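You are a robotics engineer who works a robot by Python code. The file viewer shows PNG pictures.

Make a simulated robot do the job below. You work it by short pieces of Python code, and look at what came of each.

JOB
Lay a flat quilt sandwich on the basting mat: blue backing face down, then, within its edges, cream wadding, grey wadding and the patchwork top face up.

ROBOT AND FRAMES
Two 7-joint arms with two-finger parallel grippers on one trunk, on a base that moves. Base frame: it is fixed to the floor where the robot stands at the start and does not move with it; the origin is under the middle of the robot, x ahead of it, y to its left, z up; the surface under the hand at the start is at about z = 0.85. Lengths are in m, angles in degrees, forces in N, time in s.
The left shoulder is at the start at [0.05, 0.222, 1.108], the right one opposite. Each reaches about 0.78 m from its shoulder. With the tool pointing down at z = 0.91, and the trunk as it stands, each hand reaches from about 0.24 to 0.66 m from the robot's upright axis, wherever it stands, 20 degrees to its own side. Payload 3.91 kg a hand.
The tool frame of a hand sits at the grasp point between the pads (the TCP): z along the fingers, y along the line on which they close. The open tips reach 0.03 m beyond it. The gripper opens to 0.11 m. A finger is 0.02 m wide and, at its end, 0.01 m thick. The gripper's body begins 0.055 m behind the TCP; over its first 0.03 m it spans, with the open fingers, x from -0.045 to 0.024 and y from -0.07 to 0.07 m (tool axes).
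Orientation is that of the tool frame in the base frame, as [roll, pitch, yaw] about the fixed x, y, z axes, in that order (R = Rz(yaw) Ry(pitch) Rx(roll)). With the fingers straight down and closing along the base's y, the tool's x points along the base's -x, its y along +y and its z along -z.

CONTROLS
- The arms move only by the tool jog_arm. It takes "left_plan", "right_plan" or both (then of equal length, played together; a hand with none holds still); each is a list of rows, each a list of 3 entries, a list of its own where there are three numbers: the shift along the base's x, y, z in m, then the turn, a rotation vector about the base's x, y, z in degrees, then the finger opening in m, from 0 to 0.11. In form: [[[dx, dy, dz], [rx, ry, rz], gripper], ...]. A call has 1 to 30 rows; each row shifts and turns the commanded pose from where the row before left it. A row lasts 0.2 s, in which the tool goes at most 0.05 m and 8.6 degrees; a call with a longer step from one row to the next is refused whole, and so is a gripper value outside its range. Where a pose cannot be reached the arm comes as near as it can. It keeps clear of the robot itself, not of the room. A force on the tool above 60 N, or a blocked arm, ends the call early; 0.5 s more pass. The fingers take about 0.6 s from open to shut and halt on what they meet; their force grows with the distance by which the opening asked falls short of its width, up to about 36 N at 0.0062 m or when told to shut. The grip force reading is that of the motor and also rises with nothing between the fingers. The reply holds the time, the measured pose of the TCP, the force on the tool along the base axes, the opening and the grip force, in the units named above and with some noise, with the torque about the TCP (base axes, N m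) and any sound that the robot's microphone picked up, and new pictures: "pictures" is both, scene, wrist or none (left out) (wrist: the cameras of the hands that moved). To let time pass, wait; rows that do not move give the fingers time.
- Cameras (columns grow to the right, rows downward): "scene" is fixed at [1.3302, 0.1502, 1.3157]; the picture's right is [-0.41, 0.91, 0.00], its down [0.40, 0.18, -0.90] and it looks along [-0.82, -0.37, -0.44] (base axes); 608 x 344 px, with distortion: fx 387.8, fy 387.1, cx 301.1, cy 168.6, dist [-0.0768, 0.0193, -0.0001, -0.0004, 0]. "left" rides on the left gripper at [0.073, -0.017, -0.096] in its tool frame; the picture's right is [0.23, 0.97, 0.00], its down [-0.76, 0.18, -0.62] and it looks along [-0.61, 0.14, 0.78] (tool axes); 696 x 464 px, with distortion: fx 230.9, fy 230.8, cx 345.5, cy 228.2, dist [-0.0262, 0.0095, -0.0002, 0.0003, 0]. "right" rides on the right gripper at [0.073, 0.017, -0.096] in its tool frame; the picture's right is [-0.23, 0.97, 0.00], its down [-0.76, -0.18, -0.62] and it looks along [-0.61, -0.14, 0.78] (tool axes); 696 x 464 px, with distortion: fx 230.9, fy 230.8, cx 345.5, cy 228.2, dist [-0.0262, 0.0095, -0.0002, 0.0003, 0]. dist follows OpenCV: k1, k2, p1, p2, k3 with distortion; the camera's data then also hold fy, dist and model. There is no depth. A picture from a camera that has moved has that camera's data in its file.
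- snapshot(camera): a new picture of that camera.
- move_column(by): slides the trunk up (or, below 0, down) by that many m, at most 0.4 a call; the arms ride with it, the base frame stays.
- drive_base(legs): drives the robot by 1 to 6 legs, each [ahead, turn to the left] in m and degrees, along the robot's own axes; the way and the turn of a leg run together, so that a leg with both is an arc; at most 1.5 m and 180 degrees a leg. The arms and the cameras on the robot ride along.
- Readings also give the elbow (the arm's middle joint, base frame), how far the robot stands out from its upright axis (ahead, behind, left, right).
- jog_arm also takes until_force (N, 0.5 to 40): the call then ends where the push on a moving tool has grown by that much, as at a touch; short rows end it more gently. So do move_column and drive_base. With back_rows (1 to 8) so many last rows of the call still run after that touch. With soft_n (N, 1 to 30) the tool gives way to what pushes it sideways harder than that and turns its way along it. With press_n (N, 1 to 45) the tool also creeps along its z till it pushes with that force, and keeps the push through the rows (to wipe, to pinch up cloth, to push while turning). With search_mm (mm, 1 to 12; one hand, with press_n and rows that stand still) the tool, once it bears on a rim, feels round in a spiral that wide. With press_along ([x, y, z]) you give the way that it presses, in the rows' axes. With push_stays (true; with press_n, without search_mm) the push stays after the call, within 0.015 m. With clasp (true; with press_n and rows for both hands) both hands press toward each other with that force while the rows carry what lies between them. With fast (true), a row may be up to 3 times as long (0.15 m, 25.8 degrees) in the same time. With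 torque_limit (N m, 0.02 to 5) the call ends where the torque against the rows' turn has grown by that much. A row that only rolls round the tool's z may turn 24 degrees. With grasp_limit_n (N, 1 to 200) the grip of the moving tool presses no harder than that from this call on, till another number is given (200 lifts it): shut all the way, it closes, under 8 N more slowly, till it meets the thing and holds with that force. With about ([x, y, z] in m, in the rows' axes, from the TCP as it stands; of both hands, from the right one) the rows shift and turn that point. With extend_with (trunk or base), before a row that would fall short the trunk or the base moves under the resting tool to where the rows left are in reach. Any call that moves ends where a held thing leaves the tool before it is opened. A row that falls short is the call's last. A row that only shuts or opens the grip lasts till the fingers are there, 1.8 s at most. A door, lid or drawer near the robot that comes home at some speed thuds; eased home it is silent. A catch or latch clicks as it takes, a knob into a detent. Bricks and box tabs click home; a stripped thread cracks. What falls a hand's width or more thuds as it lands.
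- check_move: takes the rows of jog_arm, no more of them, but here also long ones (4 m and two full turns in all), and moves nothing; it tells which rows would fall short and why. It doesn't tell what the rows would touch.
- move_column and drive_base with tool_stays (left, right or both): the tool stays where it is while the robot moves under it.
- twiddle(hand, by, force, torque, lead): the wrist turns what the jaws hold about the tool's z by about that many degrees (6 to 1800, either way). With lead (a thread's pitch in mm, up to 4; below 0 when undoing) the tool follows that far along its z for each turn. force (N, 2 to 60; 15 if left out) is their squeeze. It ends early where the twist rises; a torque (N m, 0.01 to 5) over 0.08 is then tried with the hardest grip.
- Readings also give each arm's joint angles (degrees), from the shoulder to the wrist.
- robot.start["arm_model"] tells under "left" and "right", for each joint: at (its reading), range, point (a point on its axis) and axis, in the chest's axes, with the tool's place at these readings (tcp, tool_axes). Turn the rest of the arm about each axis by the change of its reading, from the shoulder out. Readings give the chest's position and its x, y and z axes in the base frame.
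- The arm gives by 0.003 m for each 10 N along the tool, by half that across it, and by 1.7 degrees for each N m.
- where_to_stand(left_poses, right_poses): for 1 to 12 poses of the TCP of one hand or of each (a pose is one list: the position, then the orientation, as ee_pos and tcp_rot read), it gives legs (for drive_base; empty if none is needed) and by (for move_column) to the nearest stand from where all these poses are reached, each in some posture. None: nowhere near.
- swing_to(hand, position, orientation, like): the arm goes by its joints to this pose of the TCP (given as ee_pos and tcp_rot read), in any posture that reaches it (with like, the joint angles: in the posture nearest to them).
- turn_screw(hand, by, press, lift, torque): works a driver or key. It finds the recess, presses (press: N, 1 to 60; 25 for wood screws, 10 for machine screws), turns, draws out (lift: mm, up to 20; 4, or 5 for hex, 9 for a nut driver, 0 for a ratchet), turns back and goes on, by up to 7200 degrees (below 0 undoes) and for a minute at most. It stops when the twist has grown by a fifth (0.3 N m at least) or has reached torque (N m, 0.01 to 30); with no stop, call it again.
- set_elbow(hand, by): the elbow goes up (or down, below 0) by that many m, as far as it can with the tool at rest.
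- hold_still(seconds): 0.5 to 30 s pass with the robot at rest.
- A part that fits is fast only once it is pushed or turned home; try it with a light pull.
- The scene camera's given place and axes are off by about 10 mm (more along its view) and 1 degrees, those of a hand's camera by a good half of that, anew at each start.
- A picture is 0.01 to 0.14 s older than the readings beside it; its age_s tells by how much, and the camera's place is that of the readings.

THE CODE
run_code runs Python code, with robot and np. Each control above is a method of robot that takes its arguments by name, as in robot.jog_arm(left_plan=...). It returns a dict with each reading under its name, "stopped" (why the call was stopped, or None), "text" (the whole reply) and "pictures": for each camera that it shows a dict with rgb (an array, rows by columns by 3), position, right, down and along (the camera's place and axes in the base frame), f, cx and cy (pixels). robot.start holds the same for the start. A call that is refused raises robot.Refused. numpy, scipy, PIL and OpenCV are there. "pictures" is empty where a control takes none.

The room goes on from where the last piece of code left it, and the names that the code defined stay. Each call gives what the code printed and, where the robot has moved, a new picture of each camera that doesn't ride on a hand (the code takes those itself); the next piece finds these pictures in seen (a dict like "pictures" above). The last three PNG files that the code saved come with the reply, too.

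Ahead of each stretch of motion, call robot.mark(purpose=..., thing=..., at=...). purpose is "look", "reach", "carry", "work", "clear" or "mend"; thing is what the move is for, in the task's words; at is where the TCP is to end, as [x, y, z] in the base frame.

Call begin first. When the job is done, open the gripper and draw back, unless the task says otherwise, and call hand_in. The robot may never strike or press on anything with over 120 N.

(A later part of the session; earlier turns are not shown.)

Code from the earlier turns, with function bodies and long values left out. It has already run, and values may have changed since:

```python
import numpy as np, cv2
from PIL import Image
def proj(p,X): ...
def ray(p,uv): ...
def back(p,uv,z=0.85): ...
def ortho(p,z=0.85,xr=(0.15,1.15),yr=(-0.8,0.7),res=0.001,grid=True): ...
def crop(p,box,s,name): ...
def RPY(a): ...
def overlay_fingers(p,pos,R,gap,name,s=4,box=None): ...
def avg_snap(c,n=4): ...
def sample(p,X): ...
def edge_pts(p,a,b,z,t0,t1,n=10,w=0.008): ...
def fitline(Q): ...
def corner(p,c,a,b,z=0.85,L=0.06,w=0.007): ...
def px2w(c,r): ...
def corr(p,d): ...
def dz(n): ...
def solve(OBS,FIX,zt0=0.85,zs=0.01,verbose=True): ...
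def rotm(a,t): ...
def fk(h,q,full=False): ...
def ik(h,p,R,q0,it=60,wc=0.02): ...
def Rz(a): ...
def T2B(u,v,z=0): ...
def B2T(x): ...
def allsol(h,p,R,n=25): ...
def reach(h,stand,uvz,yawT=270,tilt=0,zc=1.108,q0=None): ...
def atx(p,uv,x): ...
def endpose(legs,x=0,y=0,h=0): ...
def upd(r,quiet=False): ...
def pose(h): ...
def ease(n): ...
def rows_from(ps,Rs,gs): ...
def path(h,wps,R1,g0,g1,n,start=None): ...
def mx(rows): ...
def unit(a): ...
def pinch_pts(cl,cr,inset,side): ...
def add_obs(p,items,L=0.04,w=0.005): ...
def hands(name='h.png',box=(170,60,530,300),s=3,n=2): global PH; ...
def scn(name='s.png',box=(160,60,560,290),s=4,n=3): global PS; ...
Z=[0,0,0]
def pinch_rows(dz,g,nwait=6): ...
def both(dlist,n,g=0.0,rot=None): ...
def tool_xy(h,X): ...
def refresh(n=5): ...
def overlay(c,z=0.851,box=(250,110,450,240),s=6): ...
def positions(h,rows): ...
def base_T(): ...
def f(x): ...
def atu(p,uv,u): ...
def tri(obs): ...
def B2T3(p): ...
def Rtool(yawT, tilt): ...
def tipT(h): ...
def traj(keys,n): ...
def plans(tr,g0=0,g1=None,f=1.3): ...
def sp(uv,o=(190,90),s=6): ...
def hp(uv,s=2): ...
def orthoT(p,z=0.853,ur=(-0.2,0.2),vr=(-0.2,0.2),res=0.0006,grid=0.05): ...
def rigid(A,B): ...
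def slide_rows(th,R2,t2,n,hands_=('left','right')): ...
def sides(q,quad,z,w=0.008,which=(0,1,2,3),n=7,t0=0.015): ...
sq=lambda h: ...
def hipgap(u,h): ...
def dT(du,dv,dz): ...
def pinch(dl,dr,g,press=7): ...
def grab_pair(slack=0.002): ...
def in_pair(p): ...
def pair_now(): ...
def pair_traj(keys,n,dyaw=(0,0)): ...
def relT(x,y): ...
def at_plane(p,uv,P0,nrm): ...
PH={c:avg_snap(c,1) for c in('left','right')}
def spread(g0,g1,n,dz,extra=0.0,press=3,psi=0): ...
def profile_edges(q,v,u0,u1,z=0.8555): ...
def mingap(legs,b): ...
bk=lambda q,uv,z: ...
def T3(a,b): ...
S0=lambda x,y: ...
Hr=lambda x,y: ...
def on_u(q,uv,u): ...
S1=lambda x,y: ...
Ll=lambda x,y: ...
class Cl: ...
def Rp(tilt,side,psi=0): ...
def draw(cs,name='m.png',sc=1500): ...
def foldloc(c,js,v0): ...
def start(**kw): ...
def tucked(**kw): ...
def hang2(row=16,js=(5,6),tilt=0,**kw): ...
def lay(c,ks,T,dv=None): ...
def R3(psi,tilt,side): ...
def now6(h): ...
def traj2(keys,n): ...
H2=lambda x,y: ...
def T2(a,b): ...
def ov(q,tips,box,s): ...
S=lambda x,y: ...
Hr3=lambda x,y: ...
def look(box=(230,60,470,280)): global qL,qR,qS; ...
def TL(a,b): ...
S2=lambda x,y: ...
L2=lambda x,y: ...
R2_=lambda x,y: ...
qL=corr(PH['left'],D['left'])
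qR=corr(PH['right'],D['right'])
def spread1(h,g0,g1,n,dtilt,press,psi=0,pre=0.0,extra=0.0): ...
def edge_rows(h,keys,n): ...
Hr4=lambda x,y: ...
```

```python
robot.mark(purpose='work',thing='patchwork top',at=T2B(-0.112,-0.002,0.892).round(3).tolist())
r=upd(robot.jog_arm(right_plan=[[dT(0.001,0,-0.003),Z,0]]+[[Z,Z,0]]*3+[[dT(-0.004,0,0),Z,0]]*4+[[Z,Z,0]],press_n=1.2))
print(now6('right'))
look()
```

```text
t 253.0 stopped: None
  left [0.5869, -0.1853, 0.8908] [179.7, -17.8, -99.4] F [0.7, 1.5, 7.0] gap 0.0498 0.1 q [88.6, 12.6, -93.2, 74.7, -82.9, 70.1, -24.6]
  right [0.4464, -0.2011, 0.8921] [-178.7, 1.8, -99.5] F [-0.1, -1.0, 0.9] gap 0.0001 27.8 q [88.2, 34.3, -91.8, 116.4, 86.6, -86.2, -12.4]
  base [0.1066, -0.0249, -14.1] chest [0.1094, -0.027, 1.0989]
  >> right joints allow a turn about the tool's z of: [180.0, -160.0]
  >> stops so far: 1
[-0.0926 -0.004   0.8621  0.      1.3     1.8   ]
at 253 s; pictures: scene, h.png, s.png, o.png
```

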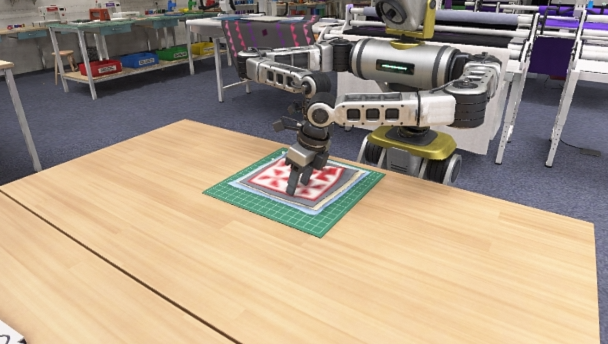

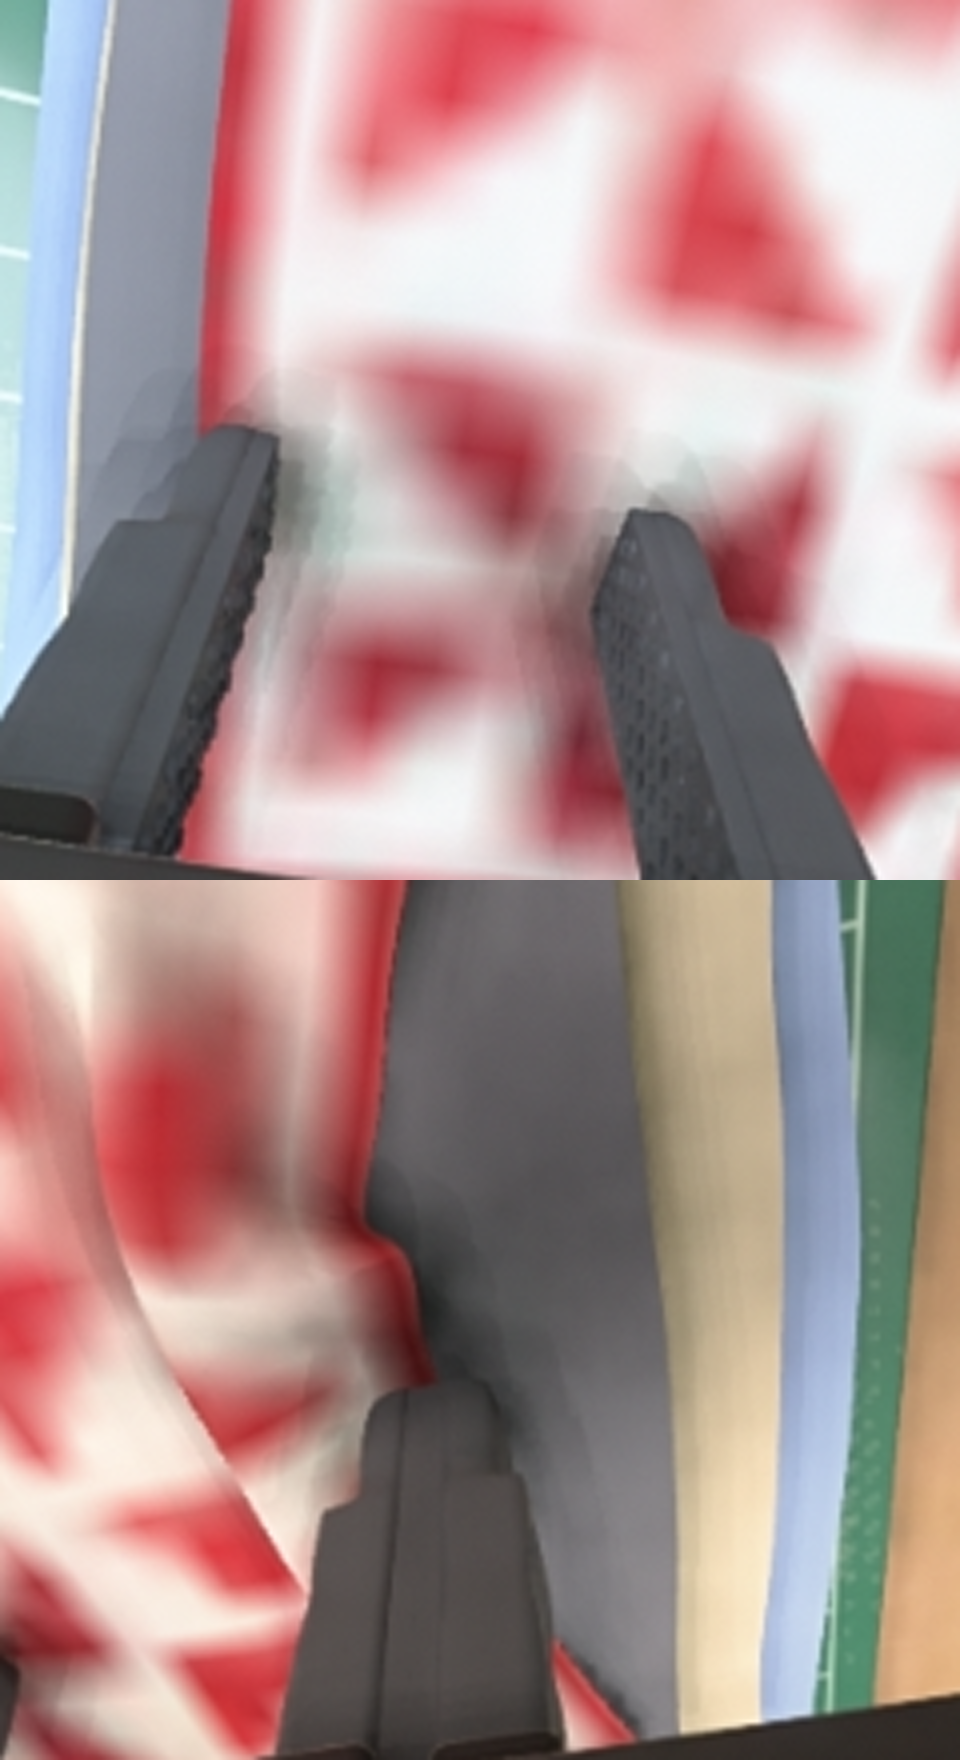

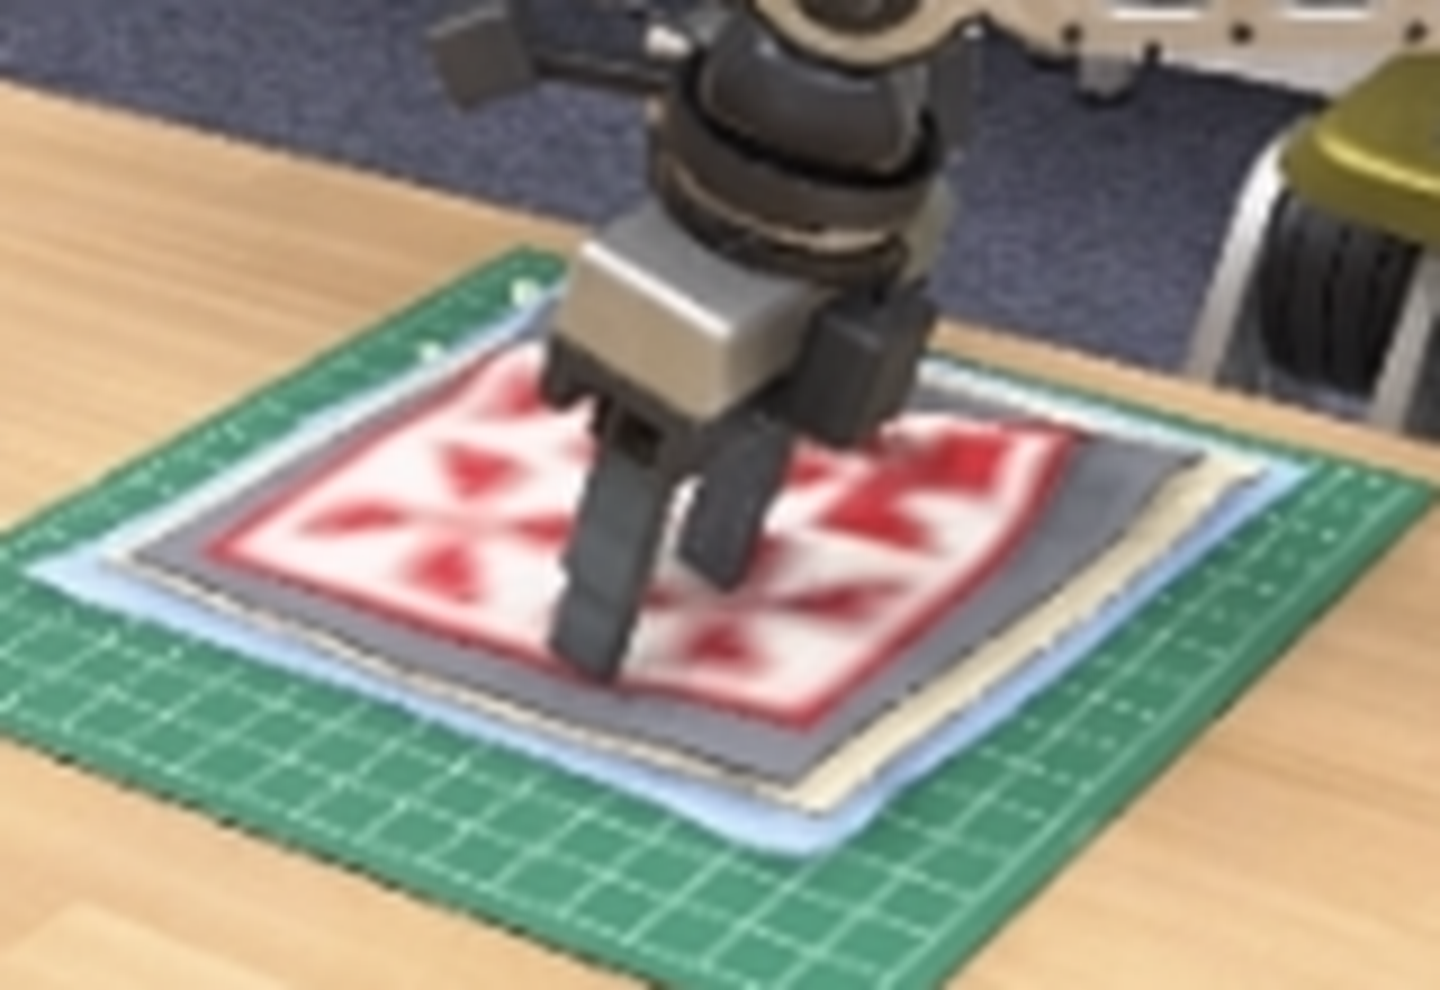

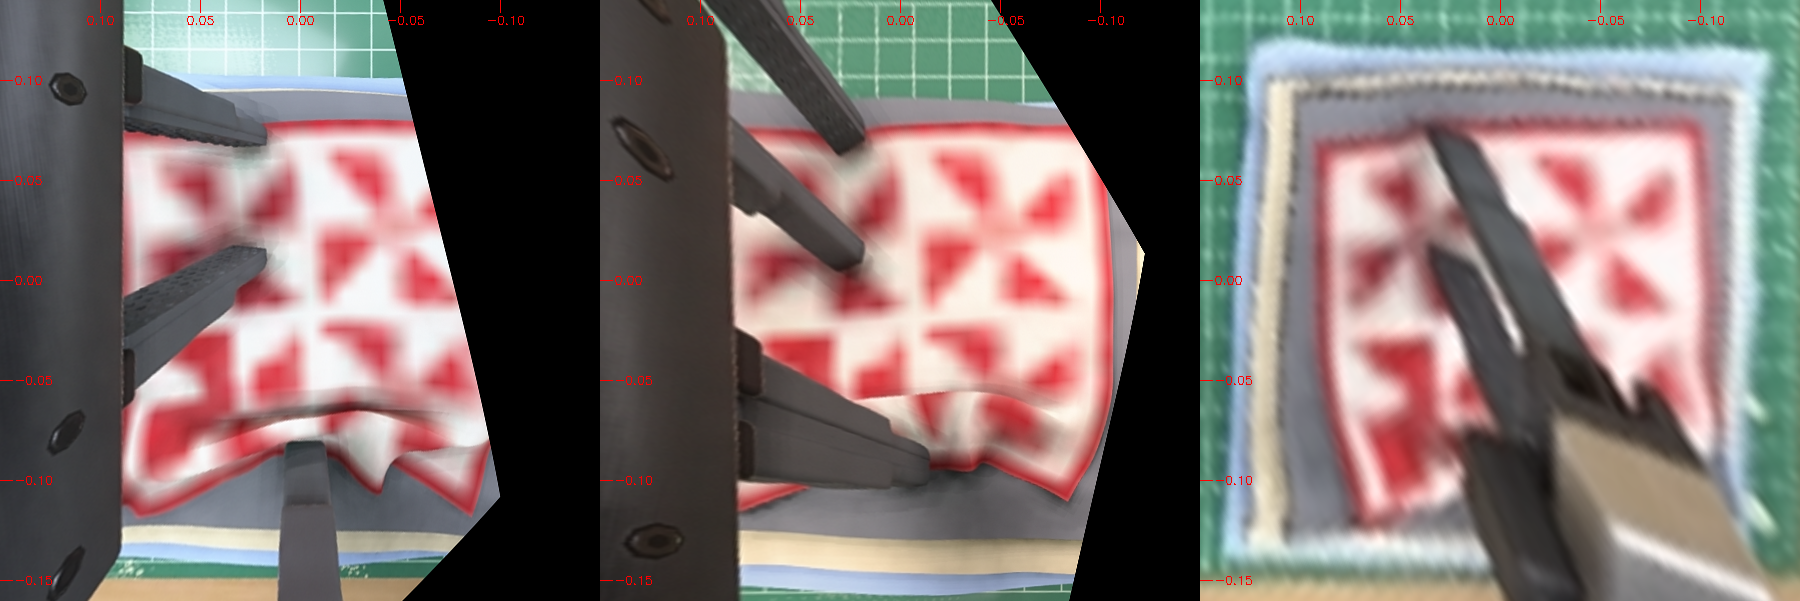

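```python
r=upd(robot.jog_arm(right_plan=[[dT(-0.004,0,0),Z,0]]*6+[[dT(-0.002,0,0),Z,0]]+[[Z,Z,0]],press_n=1.2))
print(now6('right'))
look()
```

```text
t 254.8 stopped: None
  left [0.5868, -0.1853, 0.8908] [179.7, -17.8, -99.4] F [0.1, 1.2, 5.6] gap 0.0498 0.0 q [88.6, 12.6, -93.2, 74.7, -82.9, 70.0, -24.6]
  right [0.4198, -0.1964, 0.8918] [-178.8, 1.8, -99.6] F [0.5, 0.6, 0.9] gap 0.0001 28.0 q [87.9, 35.7, -91.7, 122.4, 86.1, -86.5, -7.9]
  base [0.1066, -0.0249, -14.1] chest [0.1094, -0.027, 1.0989]
  >> right joints allow a turn about the tool's z of: [180.0, -160.0]
  >> stops so far: 1
[-0.1196 -0.0038  0.8618 -0.1     1.2     1.8   ]
at 255 s; pictures: scene, h.png, s.png, o.png
```

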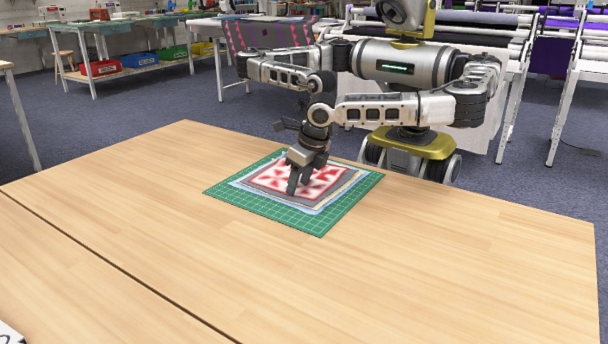

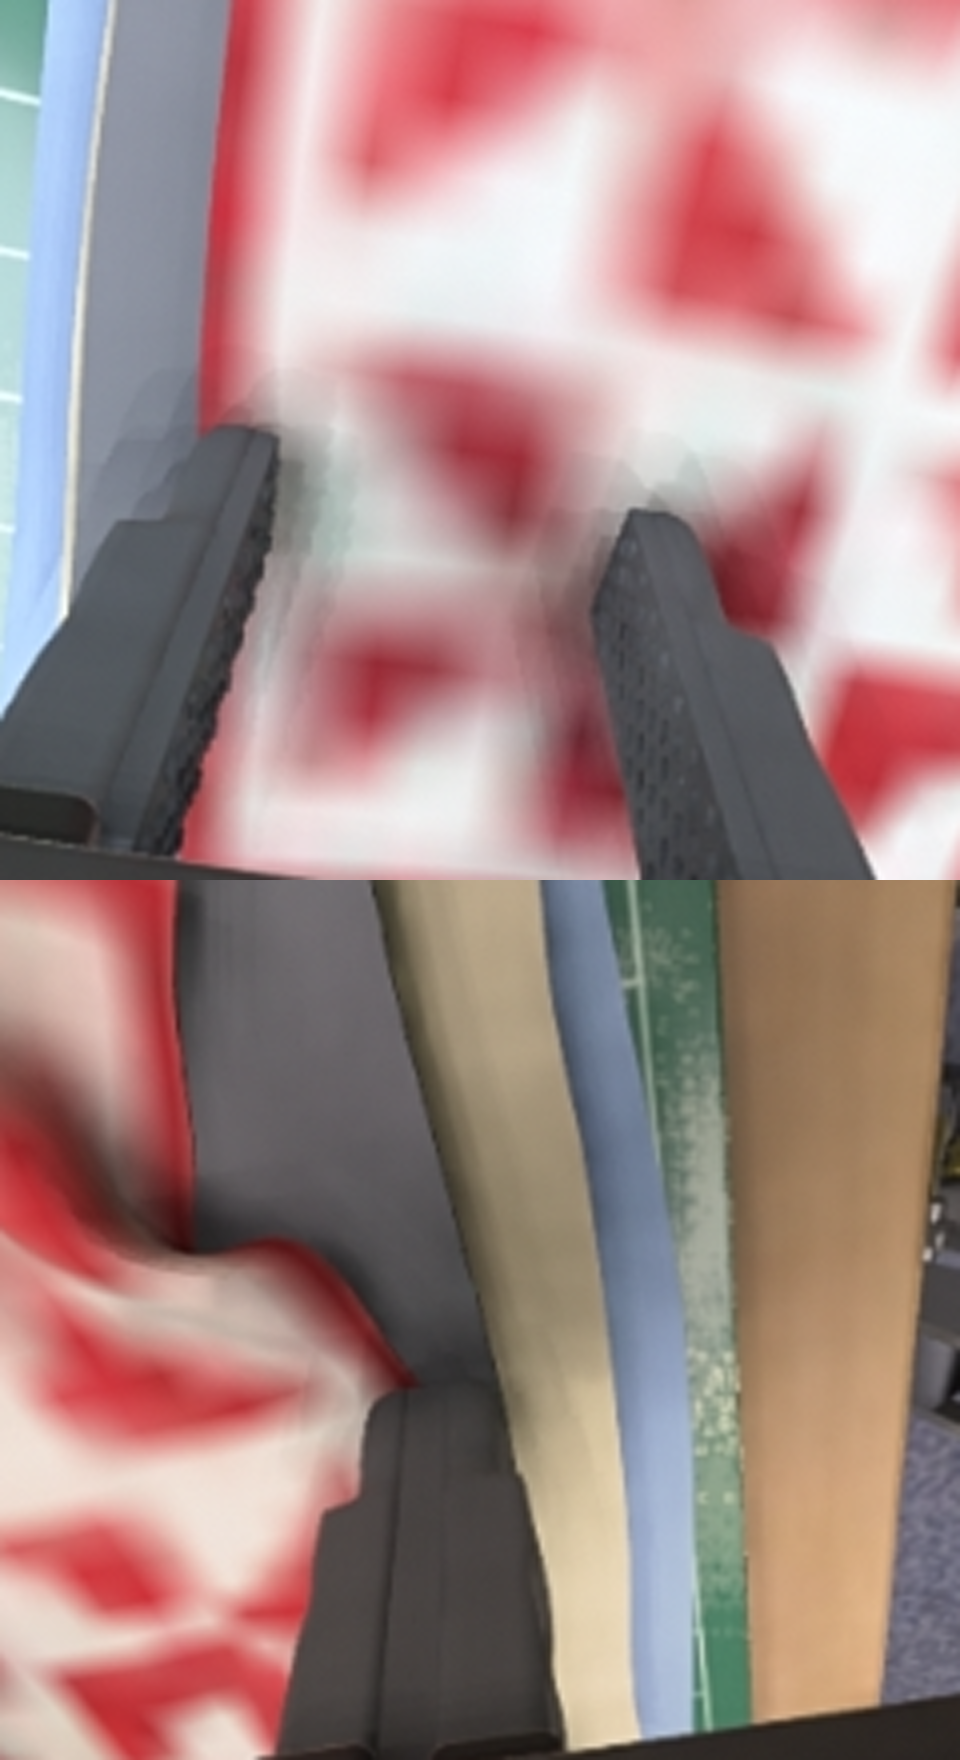

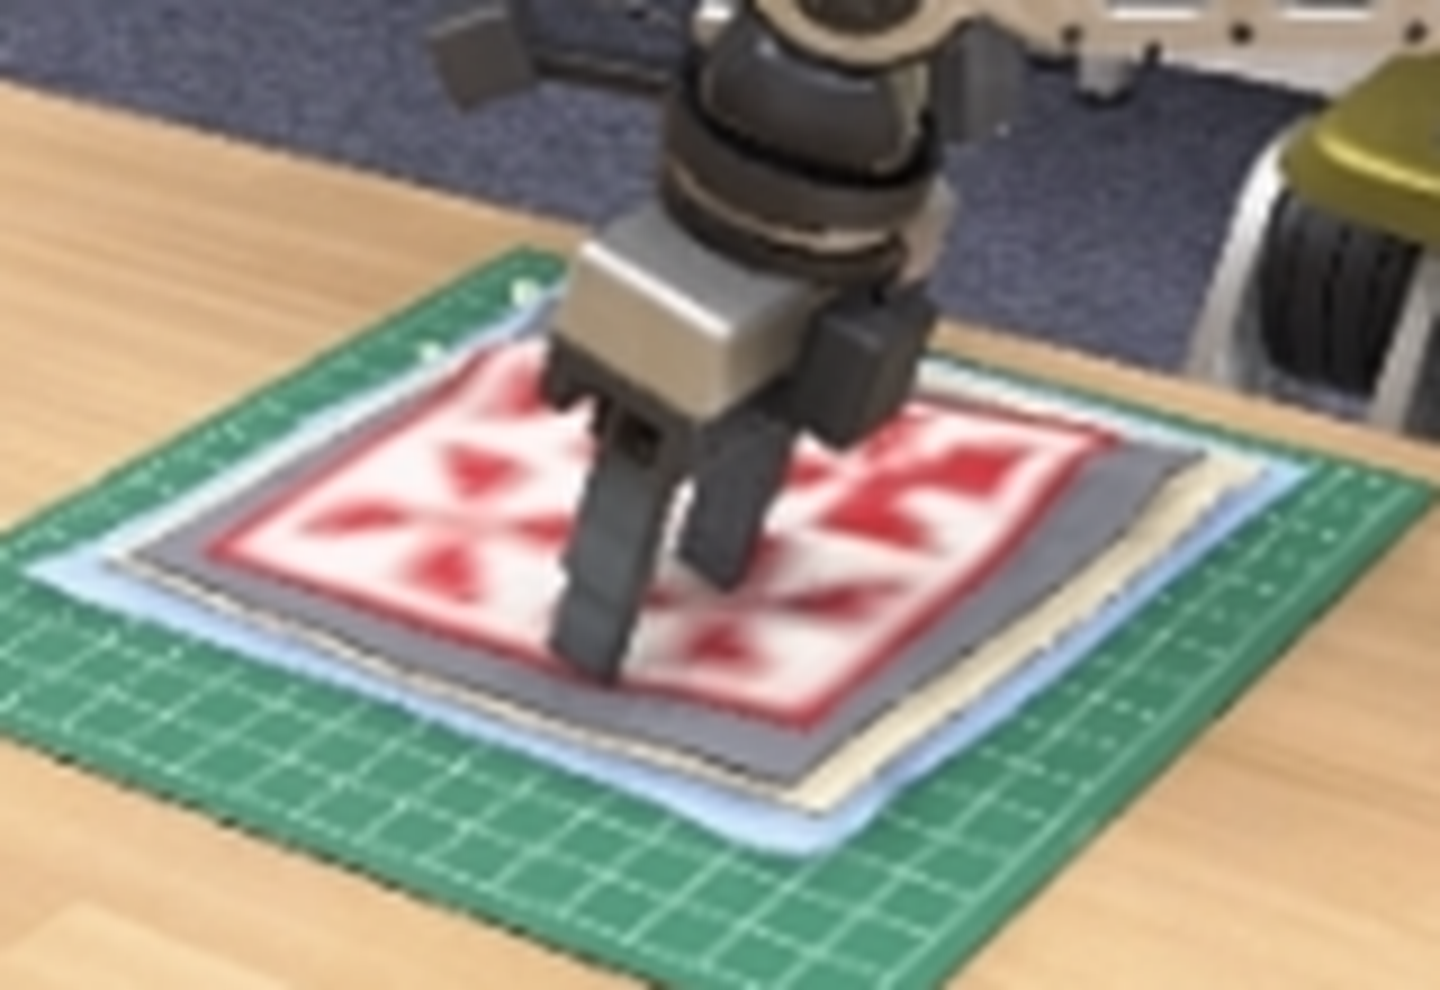

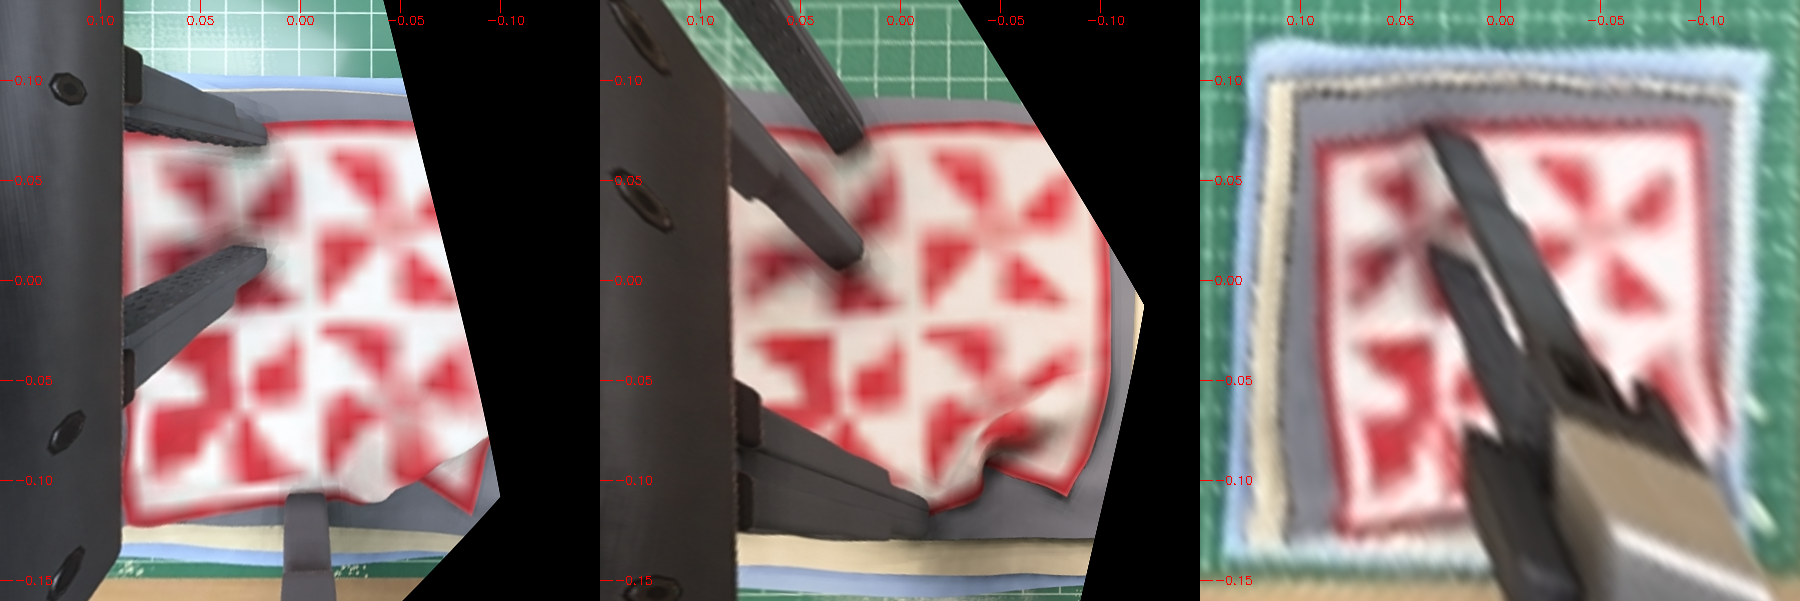

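```python
Image.fromarray(PH['left']['rgb']).resize((1392,928),Image.BICUBIC).save('a.png')
Image.fromarray(PH['right']['rgb']).resize((1392,928),Image.BICUBIC).save('b.png')
Image.fromarray(np.hstack([orthoT(q,0.863,(-0.16,-0.02),(-0.14,0.0),0.00016,grid=0.01) for q in(qL,qR)])).save('o.png')
```

```text
at 255 s; pictures: a.png, b.png, o.png
```

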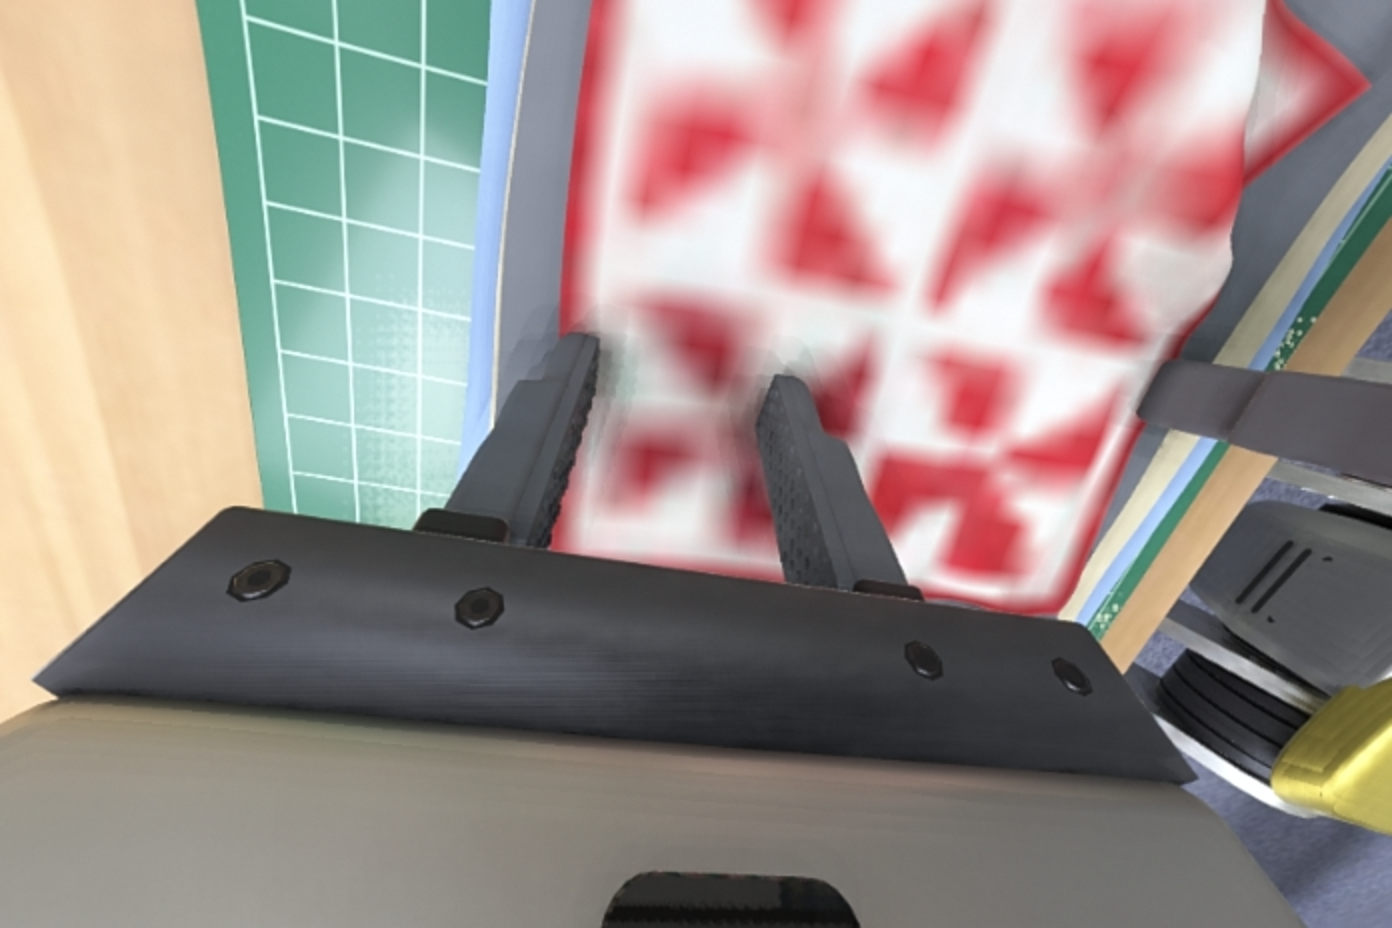

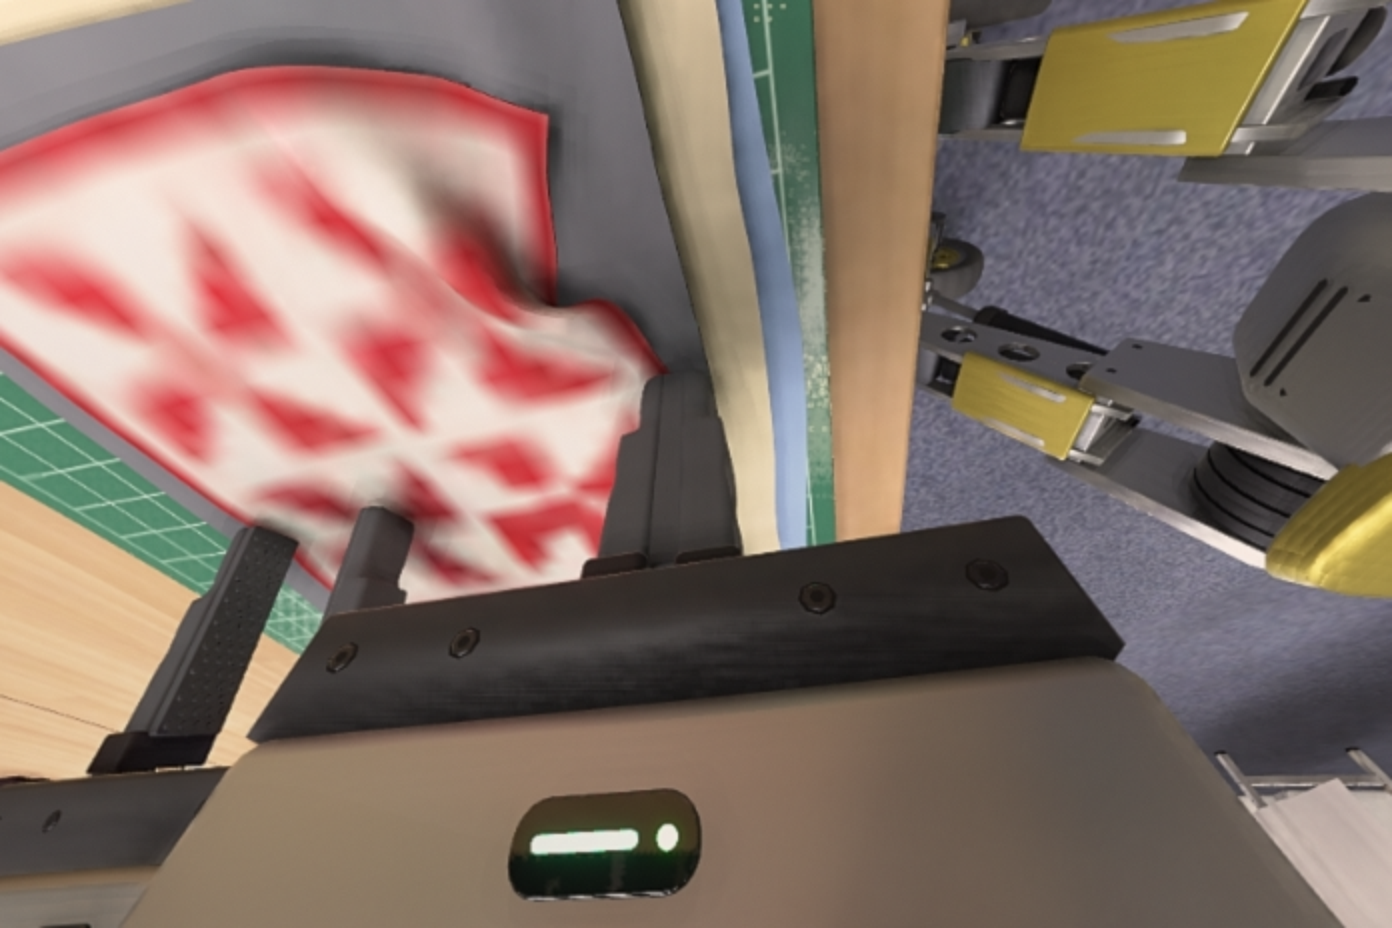

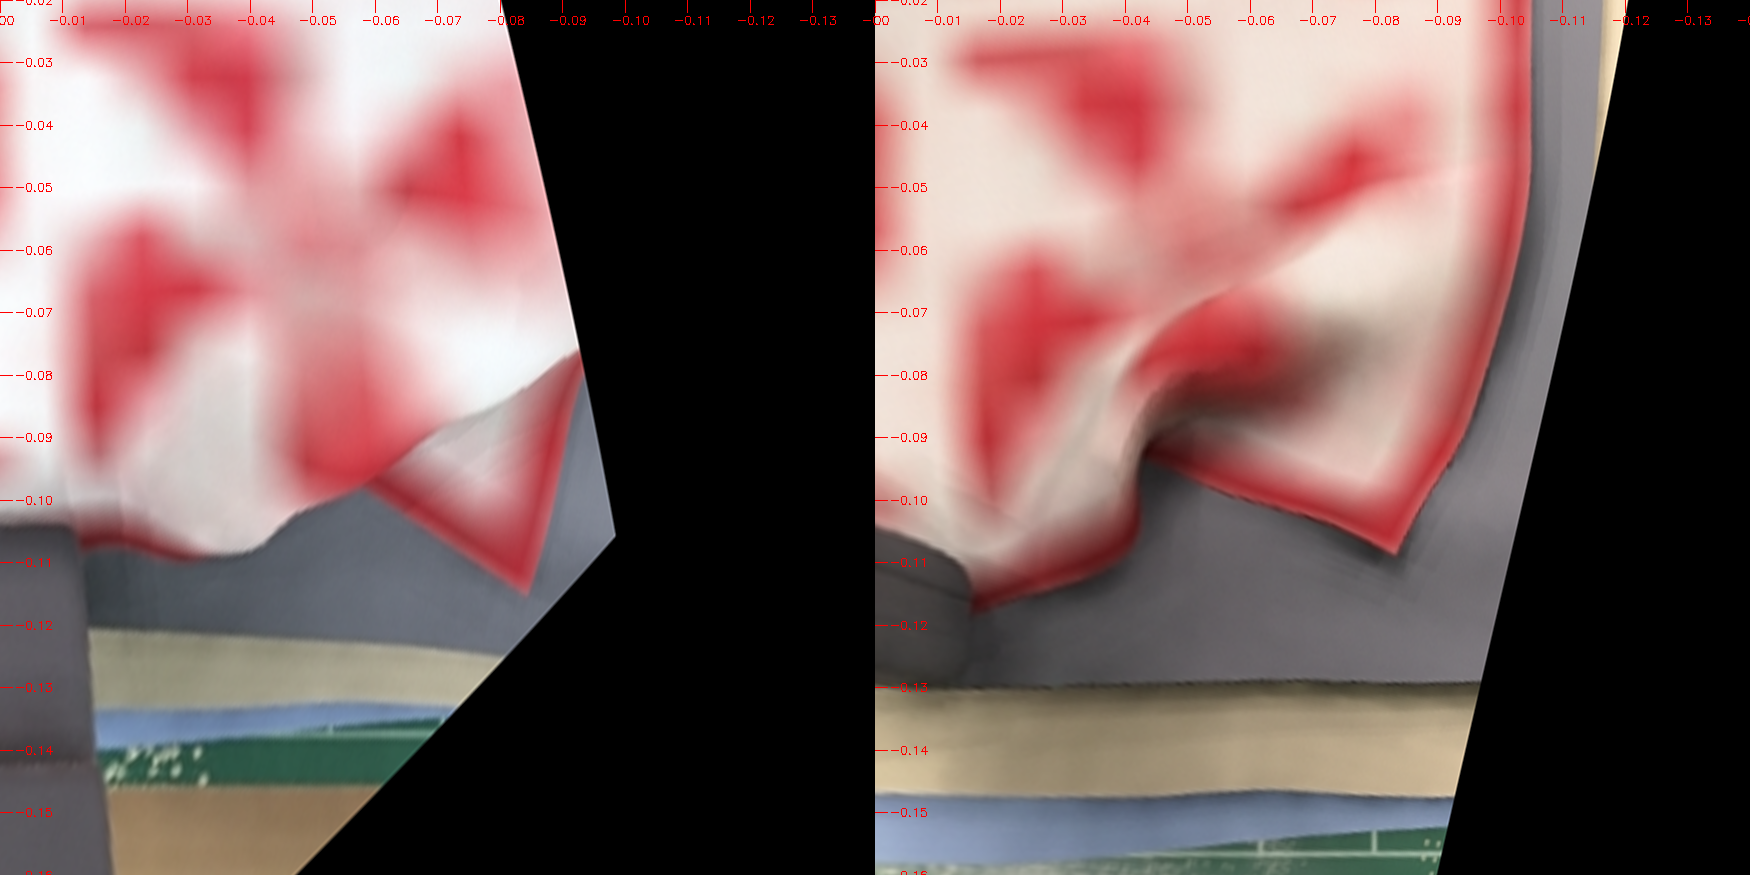

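```python
tr=traj2({'right':[(-0.121,-0.005,0.880,0,1,2),(-0.118,-0.035,0.894,0,1,2),(-0.101,-0.072,0.884,0,0.5,1.5),(-0.096,-0.075,0.8655,0,0.5,1)]},10)
P=plans(tr,0)
print(robot.check_move(**P)['text'][:400])
robot.mark(purpose='reach',thing='patchwork top',at=tr['right'][0][-1].round(3).tolist())
r=upd(robot.jog_arm(**P))
print(now6('right'))
look()
```

```text
every row is in reach
t 257.1 stopped: None
  left [0.5869, -0.1853, 0.8907] [179.7, -17.8, -99.4] F [-0.3, 2.7, 6.3] gap 0.0498 0.0 q [88.6, 12.6, -93.2, 74.7, -82.9, 70.0, -24.6]
  right [0.4313, -0.2705, 0.8938] [-179.6, 1.4, -99.0] F [-0.1, -0.7, -0.8] gap 0.0001 27.7 q [87.1, 47.6, -90.0, 120.0, 87.5, -87.7, -22.8]
  base [0.1066, -0.0249, -14.1] chest [0.1095, -0.0271, 1.0989]
  >> right joints allow a turn about the tool's z of: [190.0, -150.0]
  >> stops so far: 1
[-0.0965 -0.0752  0.8638  0.5     0.4     1.4   ]
at 257 s; pictures: scene, h.png, s.png, o.png
```

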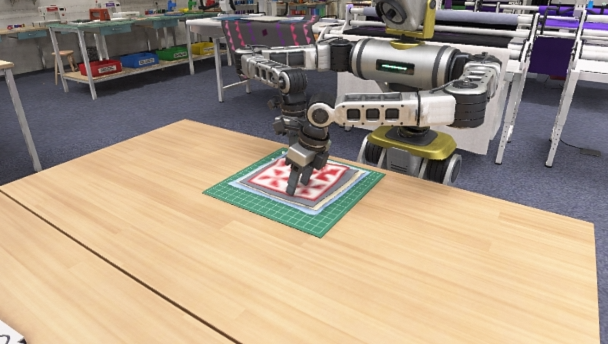

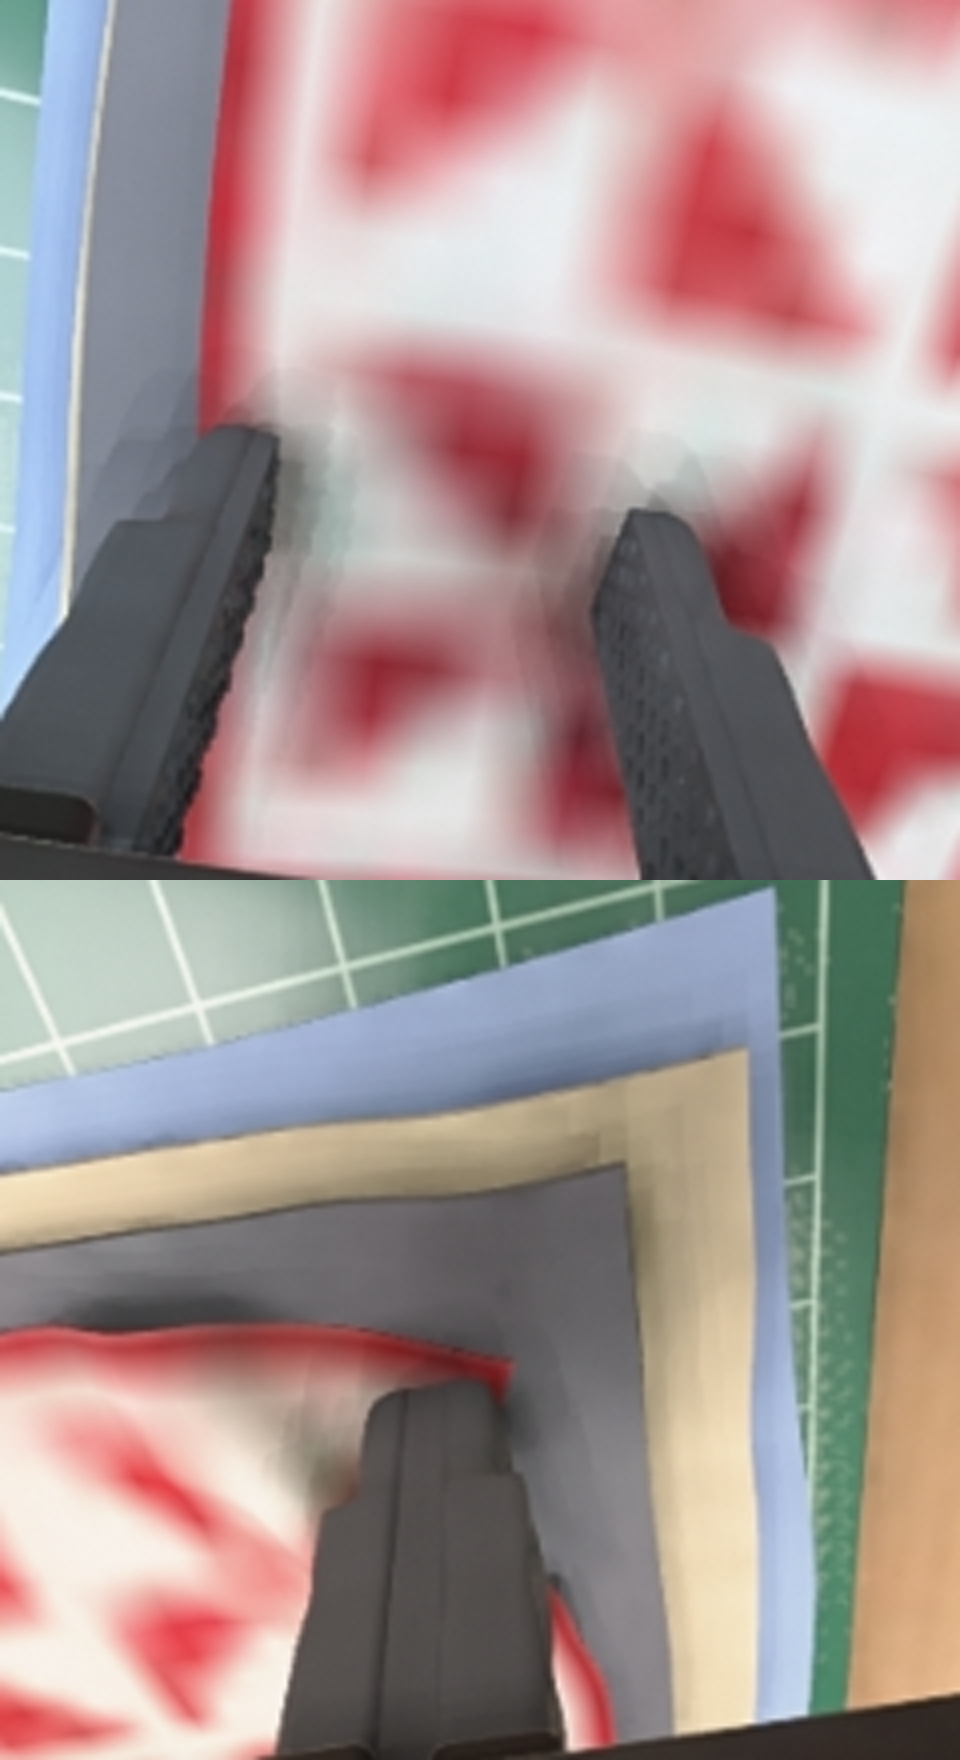

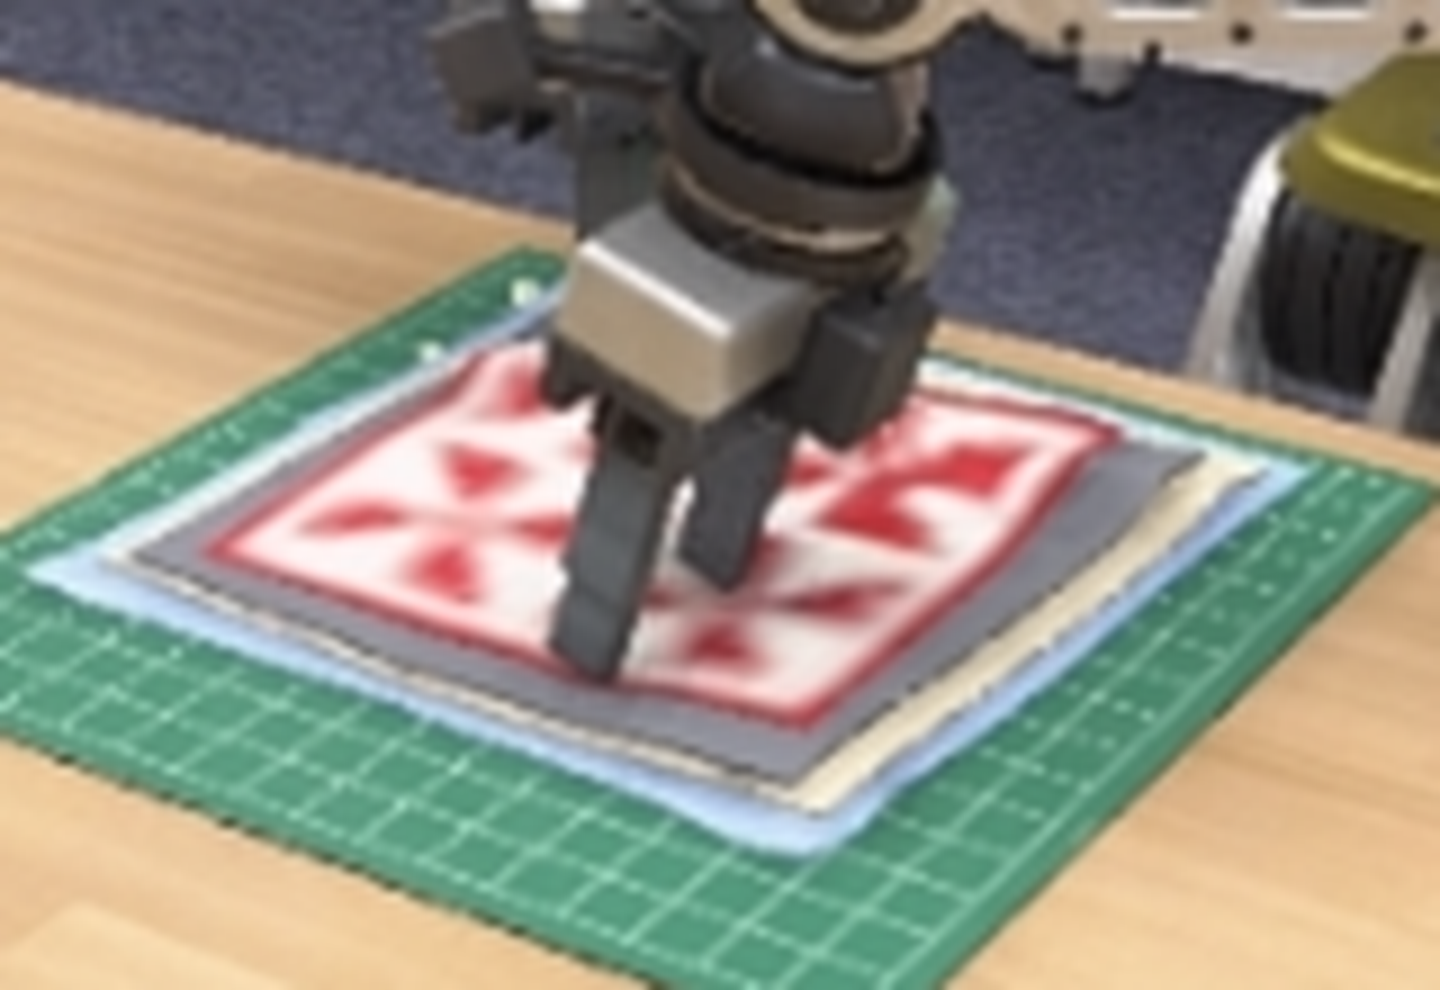

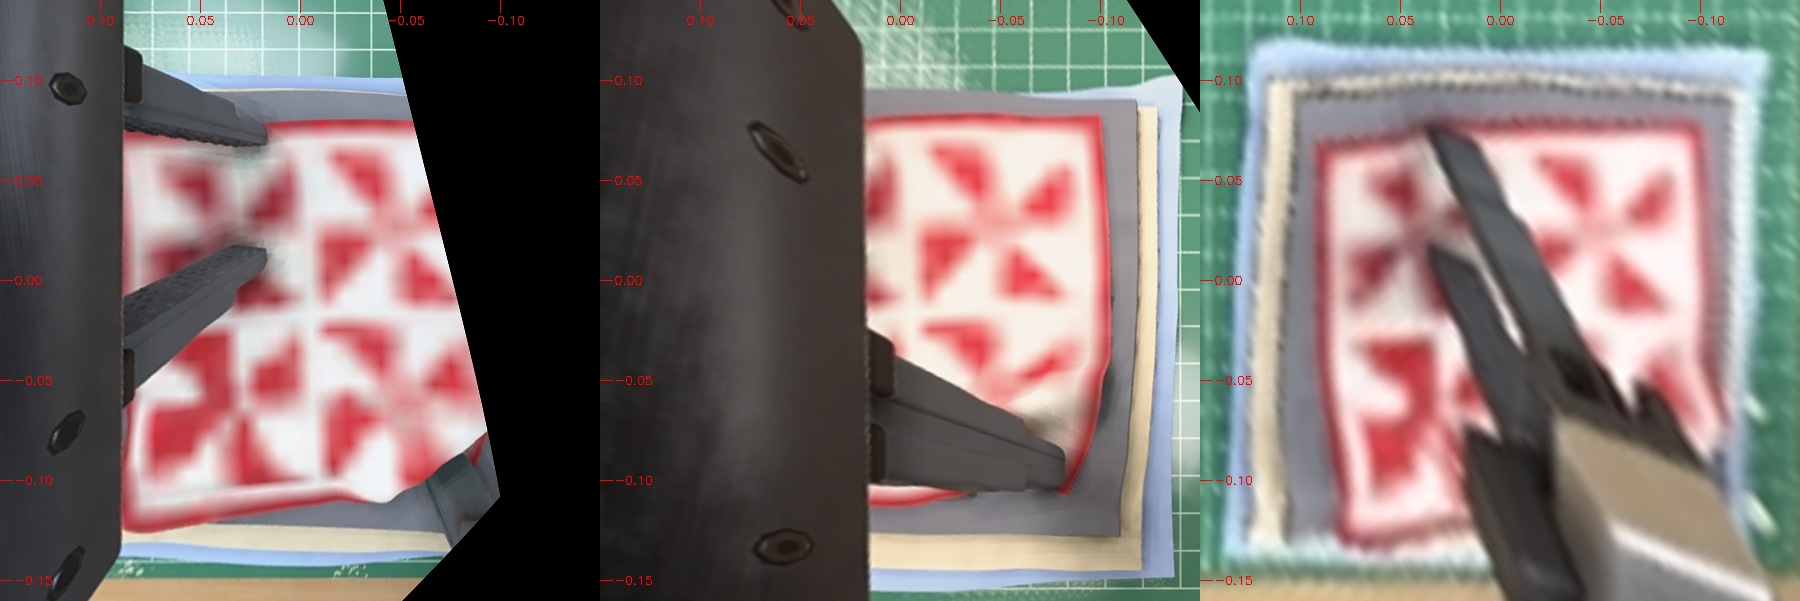

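```python
robot.mark(purpose='work',thing='patchwork top',at=T2B(-0.109,-0.092,0.892).round(3).tolist())
r=upd(robot.jog_arm(right_plan=[[dT(0,0,-0.0015),Z,0]]+[[Z,Z,0]]*2+[[dT(-0.0022,-0.0028,0),[0,0,2.5],0]]*6+[[Z,Z,0]]*2,press_n=1.2))
print(now6('right'))
look()
```

```text
t 259.6 stopped: None
  left [0.5868, -0.1854, 0.8908] [179.8, -17.7, -99.5] F [0.6, 1.6, 6.4] gap 0.0498 0.0 q [88.6, 12.6, -93.2, 74.7, -82.9, 70.0, -24.6]
  right [0.4176, -0.2841, 0.8908] [-179.7, 1.1, -84.3] F [1.1, 0.7, 0.7] gap 0.0001 27.8 q [86.6, 51.5, -89.9, 122.8, 87.3, -87.9, -38.6]
  base [0.1066, -0.0249, -14.1] chest [0.1094, -0.027, 1.0989]
  >> right joints allow a turn about the tool's z of: [210.0, -130.0]
  >> stops so far: 1
[-0.1079 -0.091   0.8608 15.2     0.3     1.1   ]
at 260 s; pictures: scene, h.png, s.png, o.png
```

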